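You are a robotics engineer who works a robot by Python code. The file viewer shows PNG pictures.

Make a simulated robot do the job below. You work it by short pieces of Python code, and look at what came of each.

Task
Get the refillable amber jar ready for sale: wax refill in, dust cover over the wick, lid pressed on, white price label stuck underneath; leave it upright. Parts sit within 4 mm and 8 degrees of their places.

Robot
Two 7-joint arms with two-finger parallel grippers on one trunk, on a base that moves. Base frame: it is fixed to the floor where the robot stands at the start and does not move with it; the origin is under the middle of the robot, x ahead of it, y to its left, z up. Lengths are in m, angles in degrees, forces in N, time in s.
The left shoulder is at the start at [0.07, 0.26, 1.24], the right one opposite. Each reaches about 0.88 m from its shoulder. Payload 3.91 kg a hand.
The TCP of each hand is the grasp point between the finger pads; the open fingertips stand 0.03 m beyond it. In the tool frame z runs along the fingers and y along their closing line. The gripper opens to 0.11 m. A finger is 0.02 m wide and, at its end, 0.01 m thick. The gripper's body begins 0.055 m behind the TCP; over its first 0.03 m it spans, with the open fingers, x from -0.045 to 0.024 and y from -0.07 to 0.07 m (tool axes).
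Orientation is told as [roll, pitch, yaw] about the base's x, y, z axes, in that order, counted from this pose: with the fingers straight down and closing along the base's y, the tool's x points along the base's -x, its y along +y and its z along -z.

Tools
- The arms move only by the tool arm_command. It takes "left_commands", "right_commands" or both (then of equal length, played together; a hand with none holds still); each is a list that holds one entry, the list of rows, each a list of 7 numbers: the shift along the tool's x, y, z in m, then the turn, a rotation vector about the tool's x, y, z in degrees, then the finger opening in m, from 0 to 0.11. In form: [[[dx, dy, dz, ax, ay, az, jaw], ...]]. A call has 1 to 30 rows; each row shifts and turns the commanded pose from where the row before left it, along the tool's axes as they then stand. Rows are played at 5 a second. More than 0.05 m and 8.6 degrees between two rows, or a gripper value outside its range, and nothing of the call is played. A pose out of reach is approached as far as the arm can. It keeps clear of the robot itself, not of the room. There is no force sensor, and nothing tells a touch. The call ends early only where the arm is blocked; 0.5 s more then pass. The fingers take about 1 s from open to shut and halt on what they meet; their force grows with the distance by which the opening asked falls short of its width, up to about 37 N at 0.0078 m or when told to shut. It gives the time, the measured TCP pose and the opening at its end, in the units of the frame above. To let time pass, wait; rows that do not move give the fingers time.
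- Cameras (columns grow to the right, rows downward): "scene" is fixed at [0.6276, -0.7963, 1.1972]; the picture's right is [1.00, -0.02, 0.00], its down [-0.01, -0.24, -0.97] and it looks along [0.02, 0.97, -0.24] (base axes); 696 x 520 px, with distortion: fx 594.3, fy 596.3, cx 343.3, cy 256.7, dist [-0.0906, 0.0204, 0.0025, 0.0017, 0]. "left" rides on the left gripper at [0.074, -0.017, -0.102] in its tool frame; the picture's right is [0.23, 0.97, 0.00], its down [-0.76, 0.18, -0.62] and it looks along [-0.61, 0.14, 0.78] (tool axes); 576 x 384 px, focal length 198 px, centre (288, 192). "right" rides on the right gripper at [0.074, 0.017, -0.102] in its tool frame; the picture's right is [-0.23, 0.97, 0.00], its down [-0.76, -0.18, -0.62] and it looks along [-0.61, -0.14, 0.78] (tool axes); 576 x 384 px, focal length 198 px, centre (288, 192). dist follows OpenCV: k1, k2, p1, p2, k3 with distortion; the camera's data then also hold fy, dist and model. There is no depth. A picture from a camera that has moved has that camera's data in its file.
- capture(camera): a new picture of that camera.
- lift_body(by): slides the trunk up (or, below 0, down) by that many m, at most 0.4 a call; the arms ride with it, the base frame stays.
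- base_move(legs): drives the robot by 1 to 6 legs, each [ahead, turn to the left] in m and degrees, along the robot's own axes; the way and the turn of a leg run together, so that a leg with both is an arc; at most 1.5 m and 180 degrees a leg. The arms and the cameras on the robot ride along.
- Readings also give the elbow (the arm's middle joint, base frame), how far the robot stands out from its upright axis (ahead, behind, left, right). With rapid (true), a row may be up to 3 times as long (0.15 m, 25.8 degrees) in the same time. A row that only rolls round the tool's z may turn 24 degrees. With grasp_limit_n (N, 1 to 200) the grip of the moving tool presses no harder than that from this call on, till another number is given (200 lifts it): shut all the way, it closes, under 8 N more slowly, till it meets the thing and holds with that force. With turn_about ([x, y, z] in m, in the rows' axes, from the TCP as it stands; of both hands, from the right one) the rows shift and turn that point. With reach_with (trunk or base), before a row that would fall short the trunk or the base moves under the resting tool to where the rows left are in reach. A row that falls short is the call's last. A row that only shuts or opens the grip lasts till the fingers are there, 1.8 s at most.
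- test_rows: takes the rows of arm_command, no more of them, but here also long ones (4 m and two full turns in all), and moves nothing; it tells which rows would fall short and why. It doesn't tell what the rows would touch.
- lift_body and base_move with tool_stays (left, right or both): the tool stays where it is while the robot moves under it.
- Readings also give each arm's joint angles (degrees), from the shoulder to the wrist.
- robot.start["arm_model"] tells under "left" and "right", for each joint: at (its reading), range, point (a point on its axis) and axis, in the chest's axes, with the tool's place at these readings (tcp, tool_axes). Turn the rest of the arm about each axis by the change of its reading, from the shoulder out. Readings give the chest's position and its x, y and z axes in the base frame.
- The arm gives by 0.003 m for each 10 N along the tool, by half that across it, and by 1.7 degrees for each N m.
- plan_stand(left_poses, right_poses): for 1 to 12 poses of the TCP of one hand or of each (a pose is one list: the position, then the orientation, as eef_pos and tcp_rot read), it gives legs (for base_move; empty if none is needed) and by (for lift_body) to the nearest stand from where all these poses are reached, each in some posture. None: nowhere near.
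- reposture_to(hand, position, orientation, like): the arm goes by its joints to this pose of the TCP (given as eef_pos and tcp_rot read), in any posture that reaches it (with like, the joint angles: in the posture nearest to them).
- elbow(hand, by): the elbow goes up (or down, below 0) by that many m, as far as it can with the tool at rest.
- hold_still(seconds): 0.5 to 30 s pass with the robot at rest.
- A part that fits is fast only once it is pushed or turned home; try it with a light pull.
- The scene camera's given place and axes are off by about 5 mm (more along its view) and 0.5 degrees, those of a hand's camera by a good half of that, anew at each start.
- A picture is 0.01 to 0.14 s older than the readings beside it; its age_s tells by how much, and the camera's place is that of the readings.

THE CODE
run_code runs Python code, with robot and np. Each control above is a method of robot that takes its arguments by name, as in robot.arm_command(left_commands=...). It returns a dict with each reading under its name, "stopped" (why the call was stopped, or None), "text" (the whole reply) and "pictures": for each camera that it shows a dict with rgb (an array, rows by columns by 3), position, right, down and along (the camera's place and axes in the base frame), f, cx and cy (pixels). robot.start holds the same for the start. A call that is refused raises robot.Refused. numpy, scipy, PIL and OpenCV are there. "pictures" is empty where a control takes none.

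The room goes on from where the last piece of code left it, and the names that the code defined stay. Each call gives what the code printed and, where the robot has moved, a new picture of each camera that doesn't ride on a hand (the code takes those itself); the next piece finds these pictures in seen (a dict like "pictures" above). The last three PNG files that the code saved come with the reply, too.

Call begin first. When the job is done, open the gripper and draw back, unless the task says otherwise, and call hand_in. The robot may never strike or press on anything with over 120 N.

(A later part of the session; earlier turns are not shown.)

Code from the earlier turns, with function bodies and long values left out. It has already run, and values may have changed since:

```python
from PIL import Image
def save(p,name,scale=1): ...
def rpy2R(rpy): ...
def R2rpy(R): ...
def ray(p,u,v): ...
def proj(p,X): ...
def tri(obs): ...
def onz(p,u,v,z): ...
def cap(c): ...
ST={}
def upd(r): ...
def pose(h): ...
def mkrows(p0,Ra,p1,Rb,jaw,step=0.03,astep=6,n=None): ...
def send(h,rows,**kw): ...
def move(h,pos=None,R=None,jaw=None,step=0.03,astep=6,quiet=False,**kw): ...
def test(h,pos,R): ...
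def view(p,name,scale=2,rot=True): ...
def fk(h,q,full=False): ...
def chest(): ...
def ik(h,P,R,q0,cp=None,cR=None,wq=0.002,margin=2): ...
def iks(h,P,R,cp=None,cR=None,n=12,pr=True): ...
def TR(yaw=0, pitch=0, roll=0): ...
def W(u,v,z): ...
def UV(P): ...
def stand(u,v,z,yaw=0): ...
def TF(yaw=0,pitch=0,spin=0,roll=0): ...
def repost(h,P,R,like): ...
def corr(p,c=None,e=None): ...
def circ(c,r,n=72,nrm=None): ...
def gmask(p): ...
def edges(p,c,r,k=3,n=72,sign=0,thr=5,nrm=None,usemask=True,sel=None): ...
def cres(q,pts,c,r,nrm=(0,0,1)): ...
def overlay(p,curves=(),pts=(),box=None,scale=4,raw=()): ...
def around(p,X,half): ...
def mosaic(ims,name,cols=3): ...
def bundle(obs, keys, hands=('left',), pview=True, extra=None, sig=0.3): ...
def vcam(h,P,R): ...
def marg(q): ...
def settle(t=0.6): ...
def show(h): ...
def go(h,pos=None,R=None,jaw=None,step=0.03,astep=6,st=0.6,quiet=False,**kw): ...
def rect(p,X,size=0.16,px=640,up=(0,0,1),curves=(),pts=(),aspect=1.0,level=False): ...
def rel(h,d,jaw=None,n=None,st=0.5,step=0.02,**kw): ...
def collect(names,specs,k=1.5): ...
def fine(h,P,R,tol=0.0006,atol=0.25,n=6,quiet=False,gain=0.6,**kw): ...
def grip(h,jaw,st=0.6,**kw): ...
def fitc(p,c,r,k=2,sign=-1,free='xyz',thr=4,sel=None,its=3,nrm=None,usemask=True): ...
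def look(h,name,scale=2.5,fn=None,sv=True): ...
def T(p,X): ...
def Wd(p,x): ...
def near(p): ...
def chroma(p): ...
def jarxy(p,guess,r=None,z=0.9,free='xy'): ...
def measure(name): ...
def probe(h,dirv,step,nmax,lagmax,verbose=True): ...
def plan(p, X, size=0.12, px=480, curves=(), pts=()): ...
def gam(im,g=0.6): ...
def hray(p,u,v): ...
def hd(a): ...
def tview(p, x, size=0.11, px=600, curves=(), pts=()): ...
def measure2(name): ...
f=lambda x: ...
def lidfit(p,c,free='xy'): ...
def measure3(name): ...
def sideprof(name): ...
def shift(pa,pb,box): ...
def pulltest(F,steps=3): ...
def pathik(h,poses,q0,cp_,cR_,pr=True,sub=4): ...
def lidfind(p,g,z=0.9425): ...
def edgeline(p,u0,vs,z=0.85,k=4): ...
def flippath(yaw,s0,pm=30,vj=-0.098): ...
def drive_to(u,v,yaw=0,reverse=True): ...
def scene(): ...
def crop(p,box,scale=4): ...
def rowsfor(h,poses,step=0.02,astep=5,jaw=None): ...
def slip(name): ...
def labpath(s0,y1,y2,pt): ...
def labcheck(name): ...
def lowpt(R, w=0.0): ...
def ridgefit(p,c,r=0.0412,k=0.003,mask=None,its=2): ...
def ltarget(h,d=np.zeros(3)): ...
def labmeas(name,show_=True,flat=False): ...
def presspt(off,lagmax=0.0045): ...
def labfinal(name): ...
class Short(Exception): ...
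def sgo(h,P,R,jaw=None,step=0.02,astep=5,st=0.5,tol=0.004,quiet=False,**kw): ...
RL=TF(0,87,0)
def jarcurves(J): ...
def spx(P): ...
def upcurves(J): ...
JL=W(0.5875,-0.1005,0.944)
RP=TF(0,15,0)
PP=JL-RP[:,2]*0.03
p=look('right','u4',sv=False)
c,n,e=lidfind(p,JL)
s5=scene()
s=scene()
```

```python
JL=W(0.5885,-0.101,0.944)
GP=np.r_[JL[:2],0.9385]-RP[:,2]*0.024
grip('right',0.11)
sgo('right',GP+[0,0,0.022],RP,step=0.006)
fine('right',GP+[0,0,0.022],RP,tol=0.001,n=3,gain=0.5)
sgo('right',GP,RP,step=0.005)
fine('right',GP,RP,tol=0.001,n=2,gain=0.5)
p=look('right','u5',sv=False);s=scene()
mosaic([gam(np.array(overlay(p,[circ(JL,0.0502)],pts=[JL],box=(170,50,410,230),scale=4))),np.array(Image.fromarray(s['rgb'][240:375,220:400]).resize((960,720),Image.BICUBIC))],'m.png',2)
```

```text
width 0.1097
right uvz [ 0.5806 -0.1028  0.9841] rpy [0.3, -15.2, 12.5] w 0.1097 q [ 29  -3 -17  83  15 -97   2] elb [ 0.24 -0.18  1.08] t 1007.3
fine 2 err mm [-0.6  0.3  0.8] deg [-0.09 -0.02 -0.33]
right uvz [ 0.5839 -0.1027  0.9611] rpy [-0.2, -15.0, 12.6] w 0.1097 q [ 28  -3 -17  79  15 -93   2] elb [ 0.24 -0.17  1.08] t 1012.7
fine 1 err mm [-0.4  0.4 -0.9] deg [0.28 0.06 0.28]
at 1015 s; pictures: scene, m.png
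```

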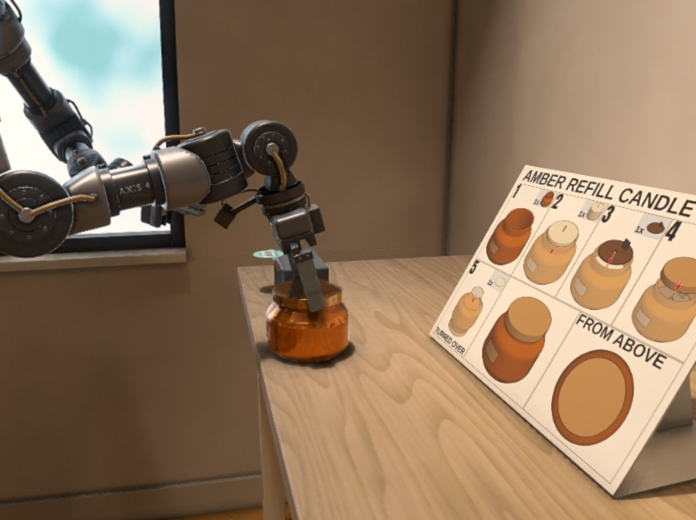

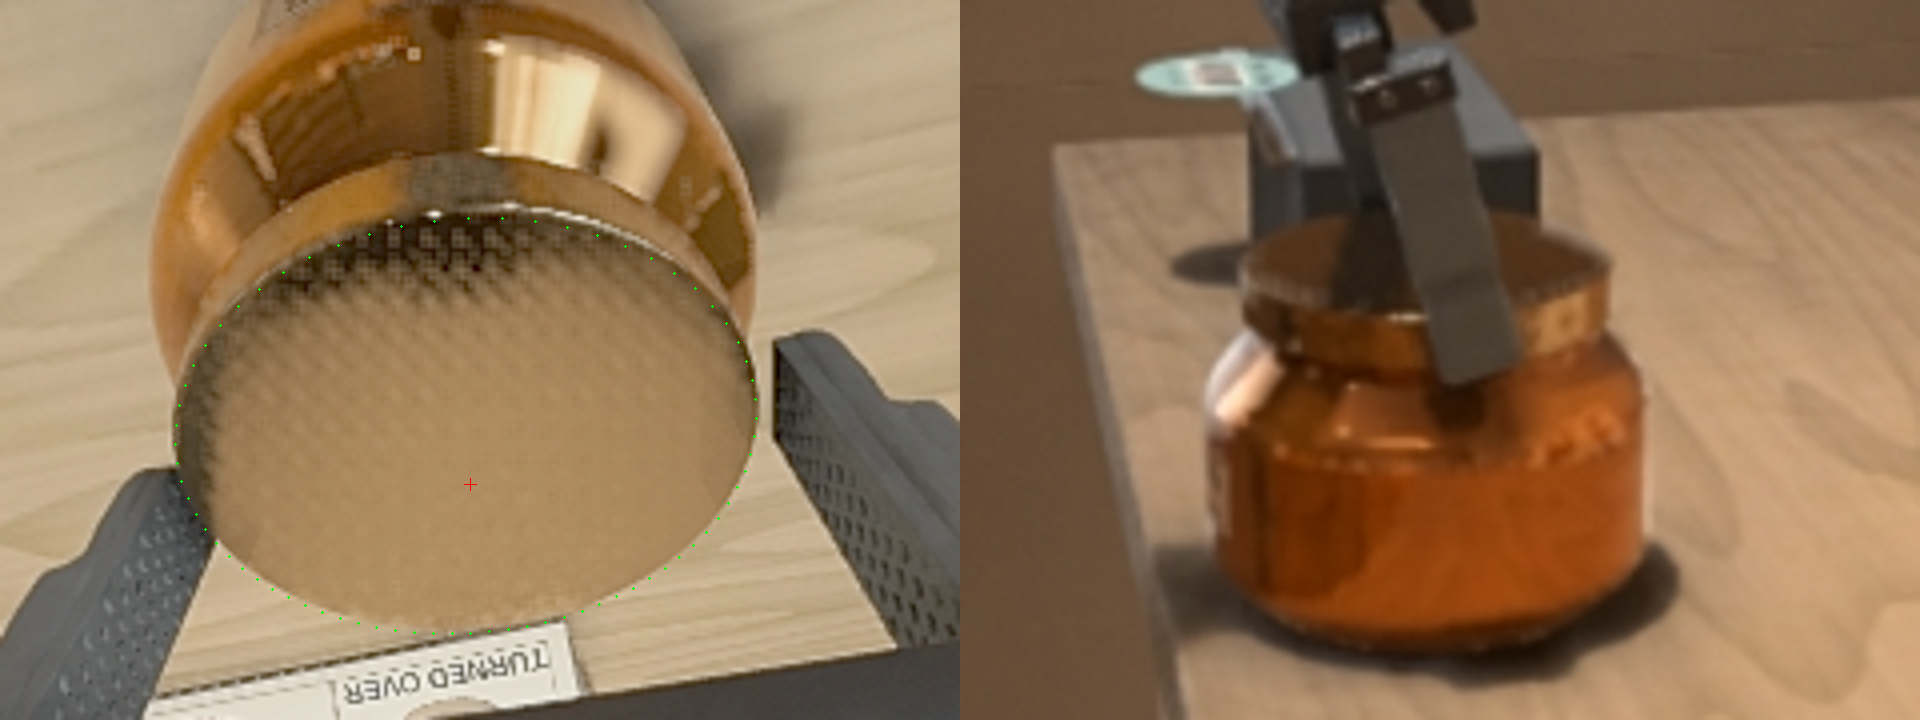

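```python
grip('right',0.104,grasp_limit_n=1,st=0.5)
grip('right',0.0,grasp_limit_n=1,st=1.0)
sa=scene();z0=pose('right')[0][2]
for i in range(3):
    rel('right',[0,0,0.0015],st=0.5)
    sb=scene()
    print(round((pose('right')[0][2]-z0)*1000,1),ST['right_gripper_width'],'lid L',shift(sa,sb,(269,286,295,309)),'lid R',shift(sa,sb,(326,280,348,304)),'jar',shift(sa,sb,(268,322,350,362)))
mosaic([np.array(Image.fromarray(x['rgb'][260:375,240:380]).resize((980,805),Image.BICUBIC)) for x in(sa,sb)],'m.png',2)
```

```text
width 0.1037
width 0.1026
0.3 0.1026 lid L [0.33 0.44] lid R [0.07 0.23] jar [0.09 0.01]
2.8 0.1026 lid L [-0.01  0.03] lid R [0.06 0.15] jar [ 0.03 -0.08]
3.7 0.1026 lid L [0.36 0.63] lid R [0.12 0.15] jar [ 0.15 -0.03]
at 1022 s; pictures: scene, m.png
```

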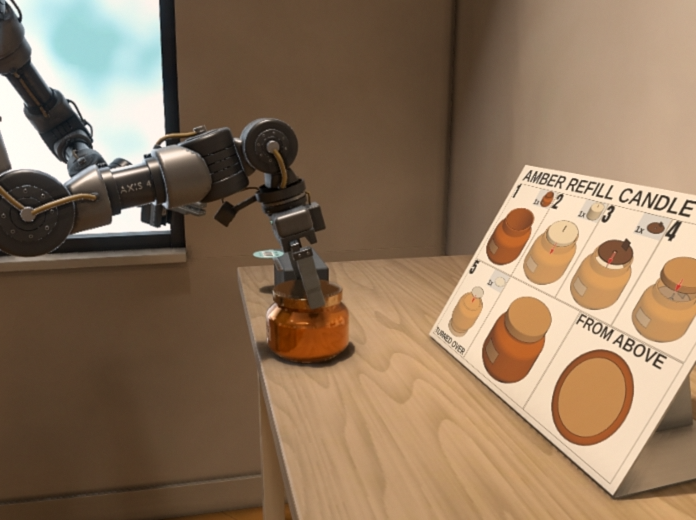

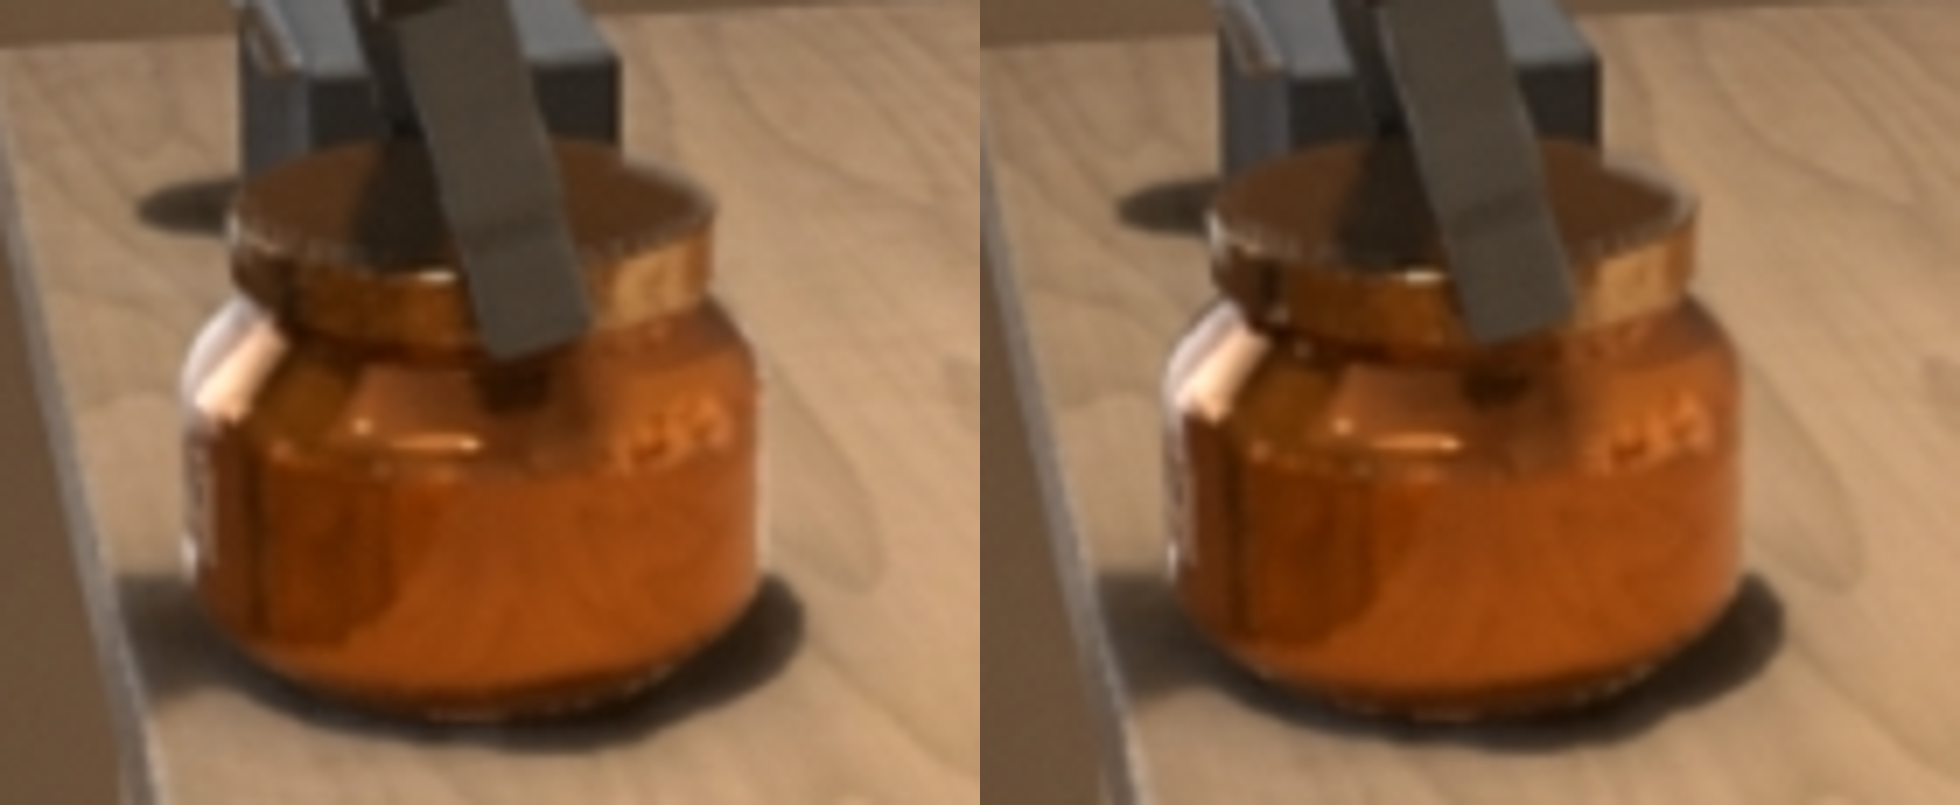

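```python
grip('right',0.11,grasp_limit_n=200,st=0.8)
sgo('right',GP+[0,0,0.045],RP,step=0.008,tol=0.006)
sgo('right',W(0.495,-0.101,1.0),RP,jaw=0.06,step=0.015,tol=0.006)
sgo('right',W(0.498,-0.101,0.917),RP,step=0.012,tol=0.006)
test('right',W(0.565,-0.101,0.917),RP)
s=scene();print(shift(sb,s,(300,283,350,362)))
p=look('right','u6',fn='right')
```

```text
width 0.1097
right uvz [ 0.5832 -0.1022  1.0061] rpy [0.1, -15.0, 12.1] w 0.1097 q [  31   -2  -18   84   15 -100    3] elb [ 0.25 -0.17  1.09] t 1025.2
right uvz [ 0.4948 -0.1     0.9992] rpy [0.1, -15.1, 12.2] w 0.06 q [  18    1  -20  104    8 -107   13] elb [ 0.18 -0.2   1.05] t 1027.5
right uvz [ 0.4985 -0.1009  0.9188] rpy [0.1, -15.0, 12.9] w 0.06 q [ 15   0 -19  93   7 -93  11] elb [ 0.16 -0.19  1.04] t 1029.8
every row is in reach
[ 0.27 -0.16]
at 1030 s; pictures: scene, right.png
```

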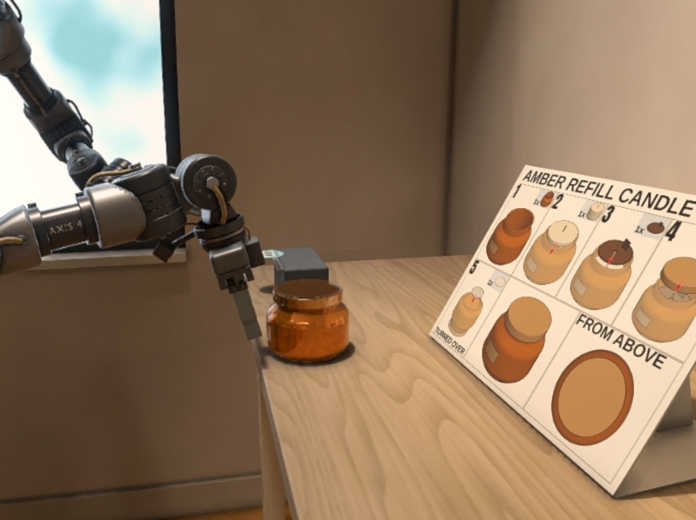

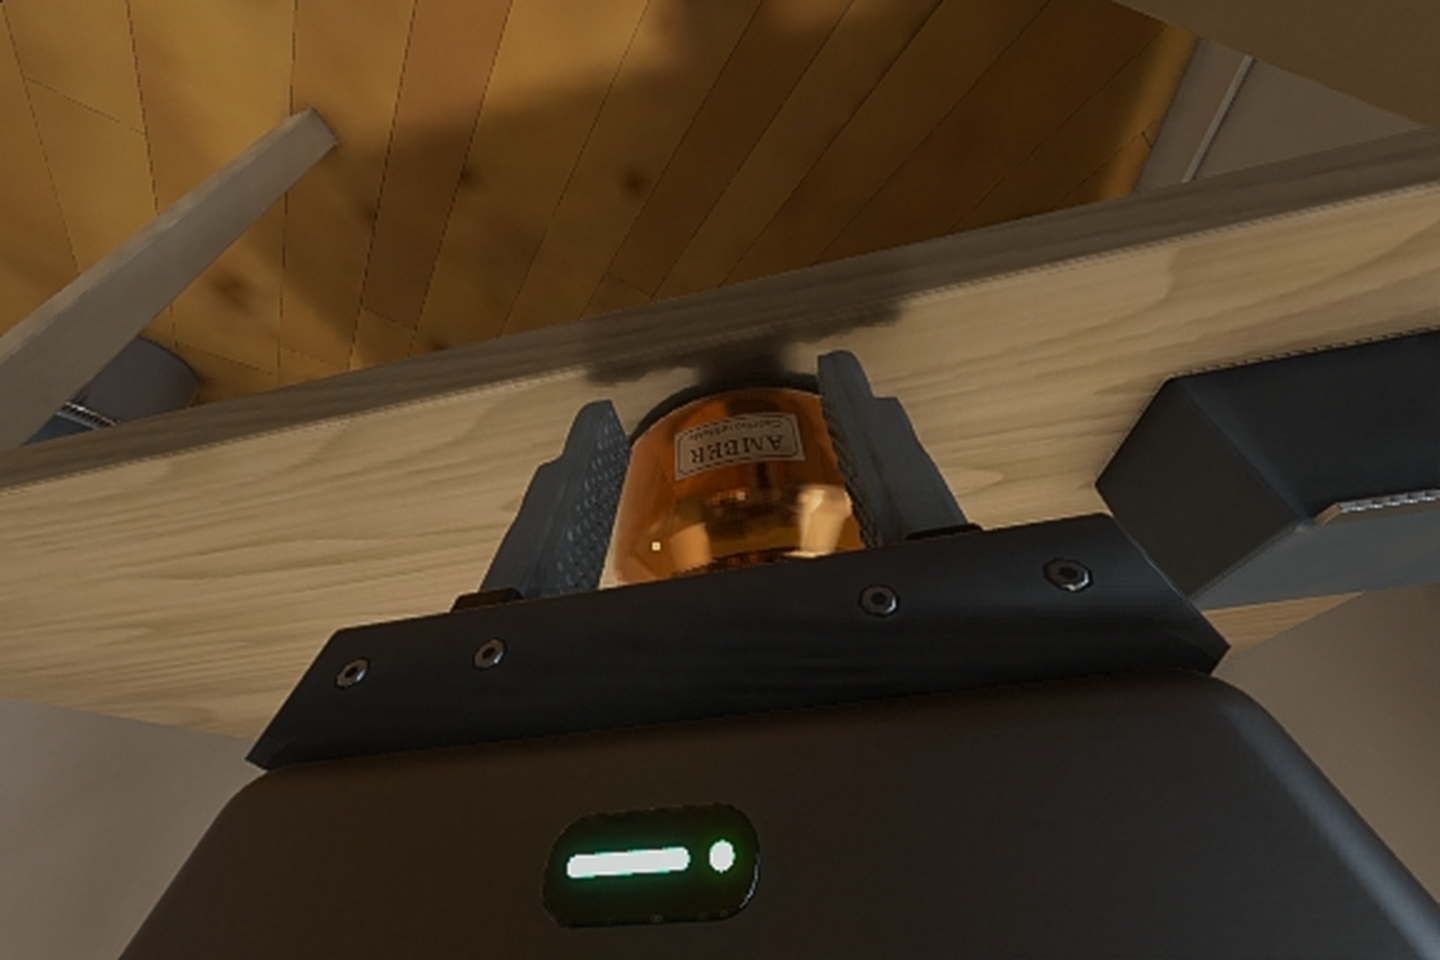

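```python
sgo('right',W(0.53,-0.101,0.915),RP,step=0.003,tol=0.006)
sgo('right',W(0.565,-0.101,0.915),RP,step=0.003,tol=0.006)
sgo('right',W(0.535,-0.101,0.92),RP,step=0.008,tol=0.006)
sgo('right',W(0.52,-0.101,1.0),RP,jaw=0.11,step=0.015,tol=0.008)
sgo('right',W(0.50,-0.14,1.05),TF(0,40,0),step=0.02,tol=0.008)
p=look('right','u7',fn='right')
s=scene();Image.fromarray(s['rgb'][230:400,220:440]).resize((1320,1020),Image.BICUBIC).save('s.png')
```

```text
right uvz [ 0.5267 -0.102   0.9149] rpy [0.0, -14.9, 12.3] w 0.0601 q [ 19  -1 -17  86   7 -90  10] elb [ 0.18 -0.19  1.05] t 1033.0
right uvz [ 0.5692 -0.1024  0.9164] rpy [0.1, -15.0, 12.1] w 0.0601 q [ 25  -3 -15  76   6 -87   9] elb [ 0.22 -0.17  1.07] t 1036.5
right uvz [ 0.5344 -0.0994  0.918 ] rpy [-0.4, -14.8, 12.4] w 0.0599 q [ 20  -1 -18  85   7 -90  11] elb [ 0.19 -0.19  1.06] t 1038.3
right uvz [ 0.5172 -0.1026  1.0006] rpy [-0.2, -15.0, 12.5] w 0.11 q [  22    0  -19   99    7 -106   12] elb [ 0.2  -0.19  1.06] t 1040.3
right uvz [ 0.5006 -0.1386  1.0474] rpy [0.5, -40.0, 11.6] w 0.11 q [ 13  14 -26 119   7 -89  22] elb [ 0.15 -0.28  1.05] t 1042.5
at 1043 s; pictures: scene, right.png, s.png
```

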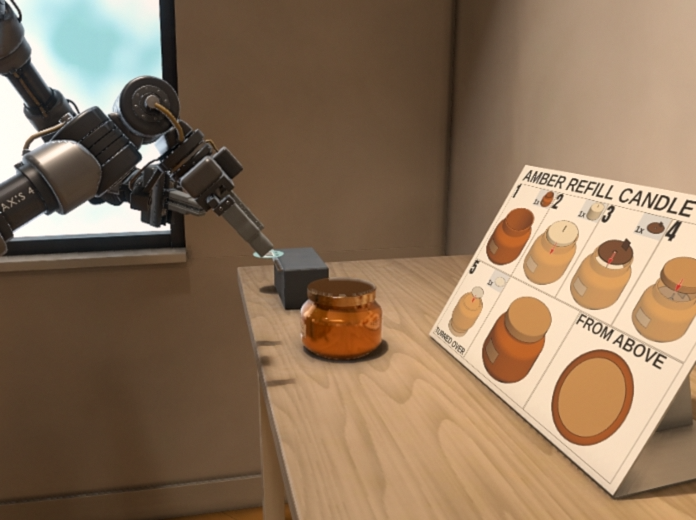

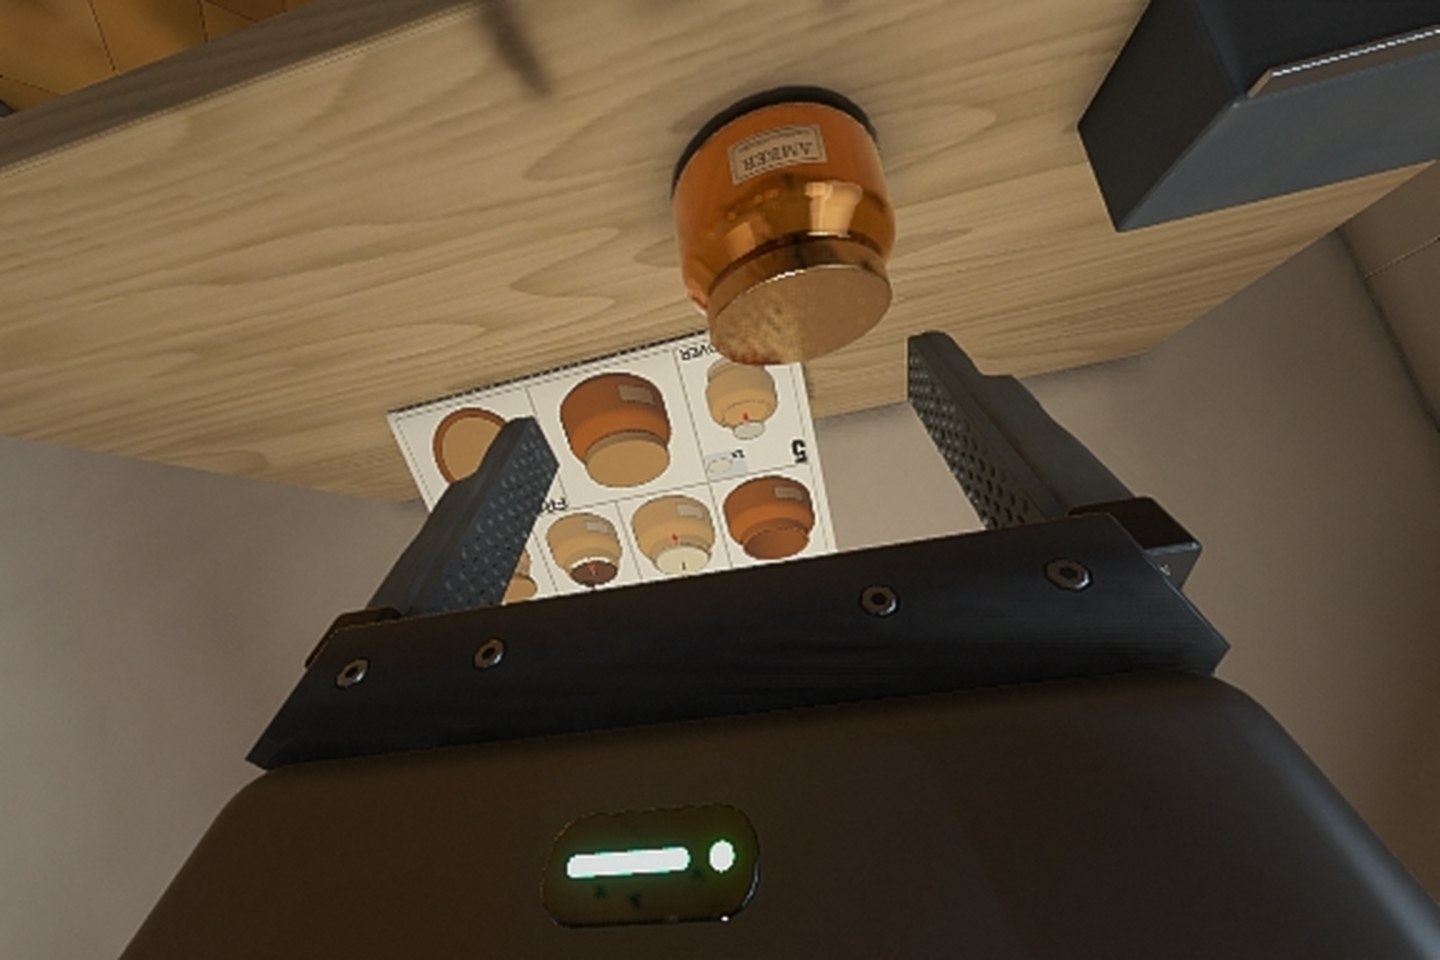

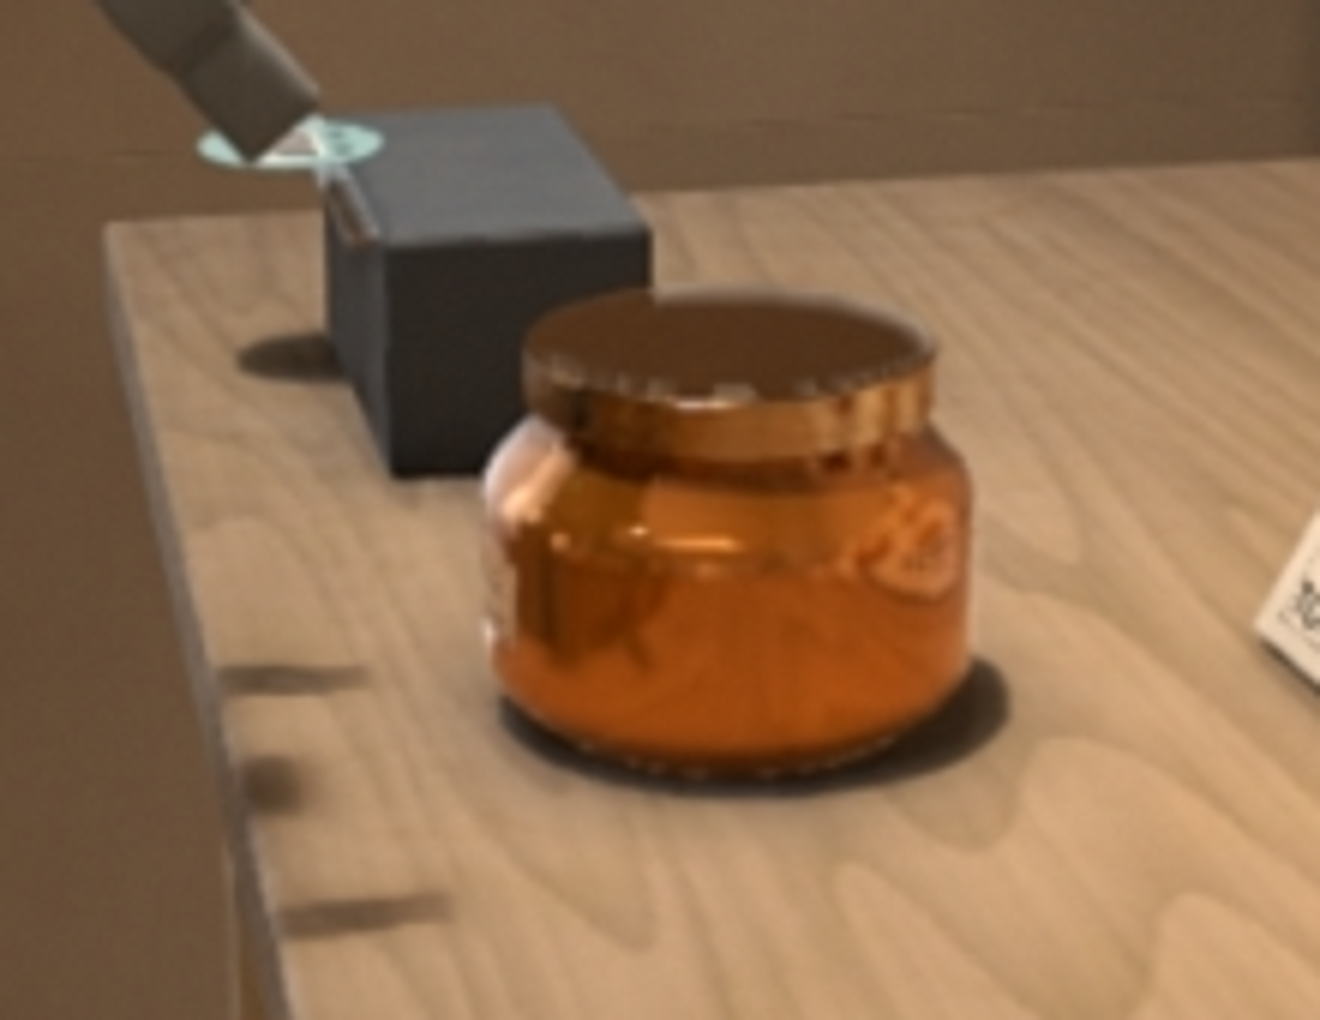

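```python
sgo('right',W(0.42,-0.22,1.06),TF(0,70,0),step=0.02,tol=0.01)
grip('left',0.11,grasp_limit_n=200)
settle(2.0)
s=scene();st=robot.start['pictures']['scene'];st['hand']='scene'
print('card',shift(st,s,(520,200,680,400)),'dispenser',shift(st,s,(285,243,322,270)),'teal',shift(st,s,(250,246,286,259)))
show('left');show('right')
Image.fromarray(s['rgb']).resize((1392,1040),Image.BICUBIC).save('s.png')
```

```text
right uvz [ 0.4219 -0.2205  1.062 ] rpy [0.0, -70.0, 12.2] w 0.11 q [  6  42 -61 132  64 -44   6] elb [ 0.08 -0.44  1.11] t 1046.1
width 0.1094
card [-0. -0.] dispenser [ 0.54 -0.05] teal [-0.    0.01]
left uvz [0.4218 0.2044 1.0214] rpy [-79.9, 0.2, 62.1] w 0.1094 q [ 19  48 -74 116  26 -12 125] elb [0.13 0.58 1.14] t 1049.8
right uvz [ 0.4219 -0.2203  1.062 ] rpy [0.0, -70.0, 12.2] w 0.11 q [  6  42 -61 132  64 -44   6] elb [ 0.08 -0.44  1.11] t 1049.8
at 1050 s; pictures: scene, s.png
```

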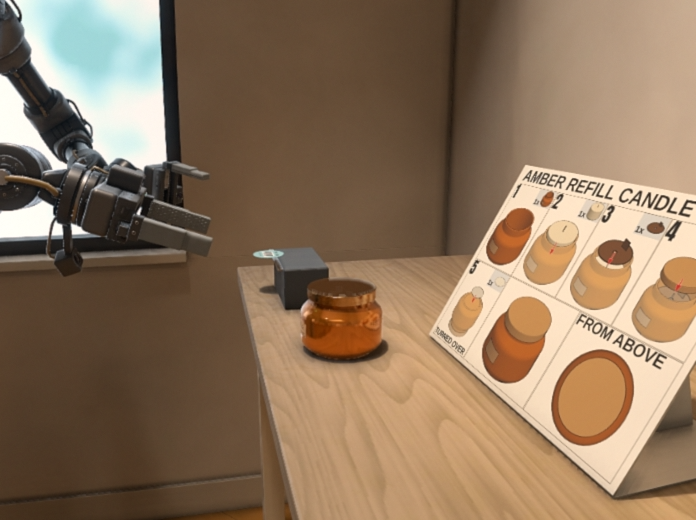

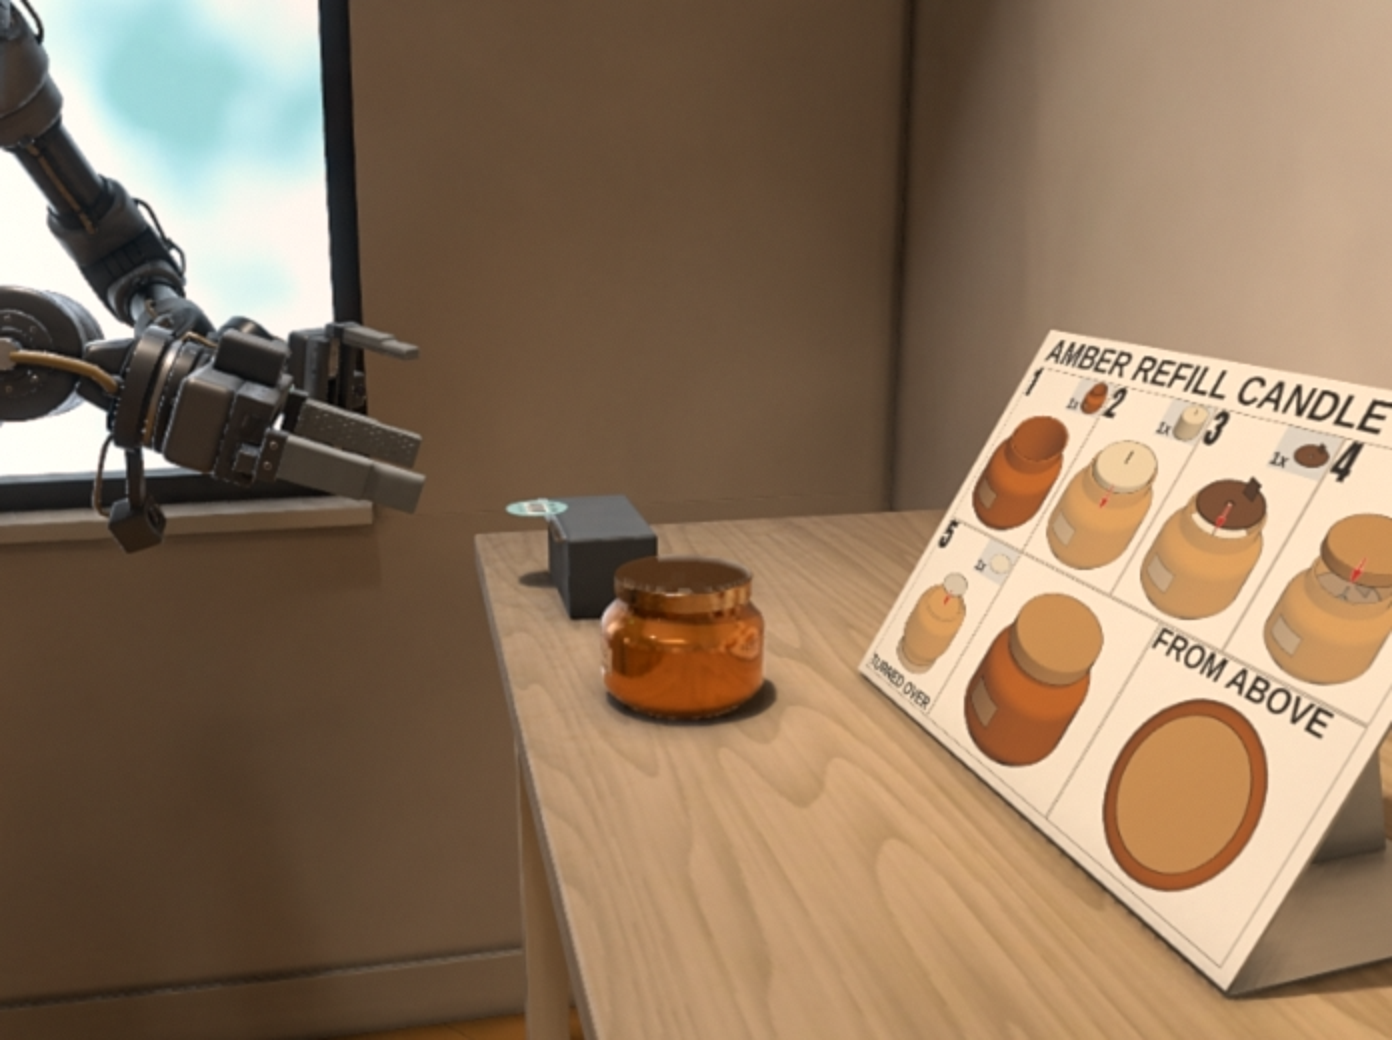

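Request:
hand_in()

```text
Handed in.
```

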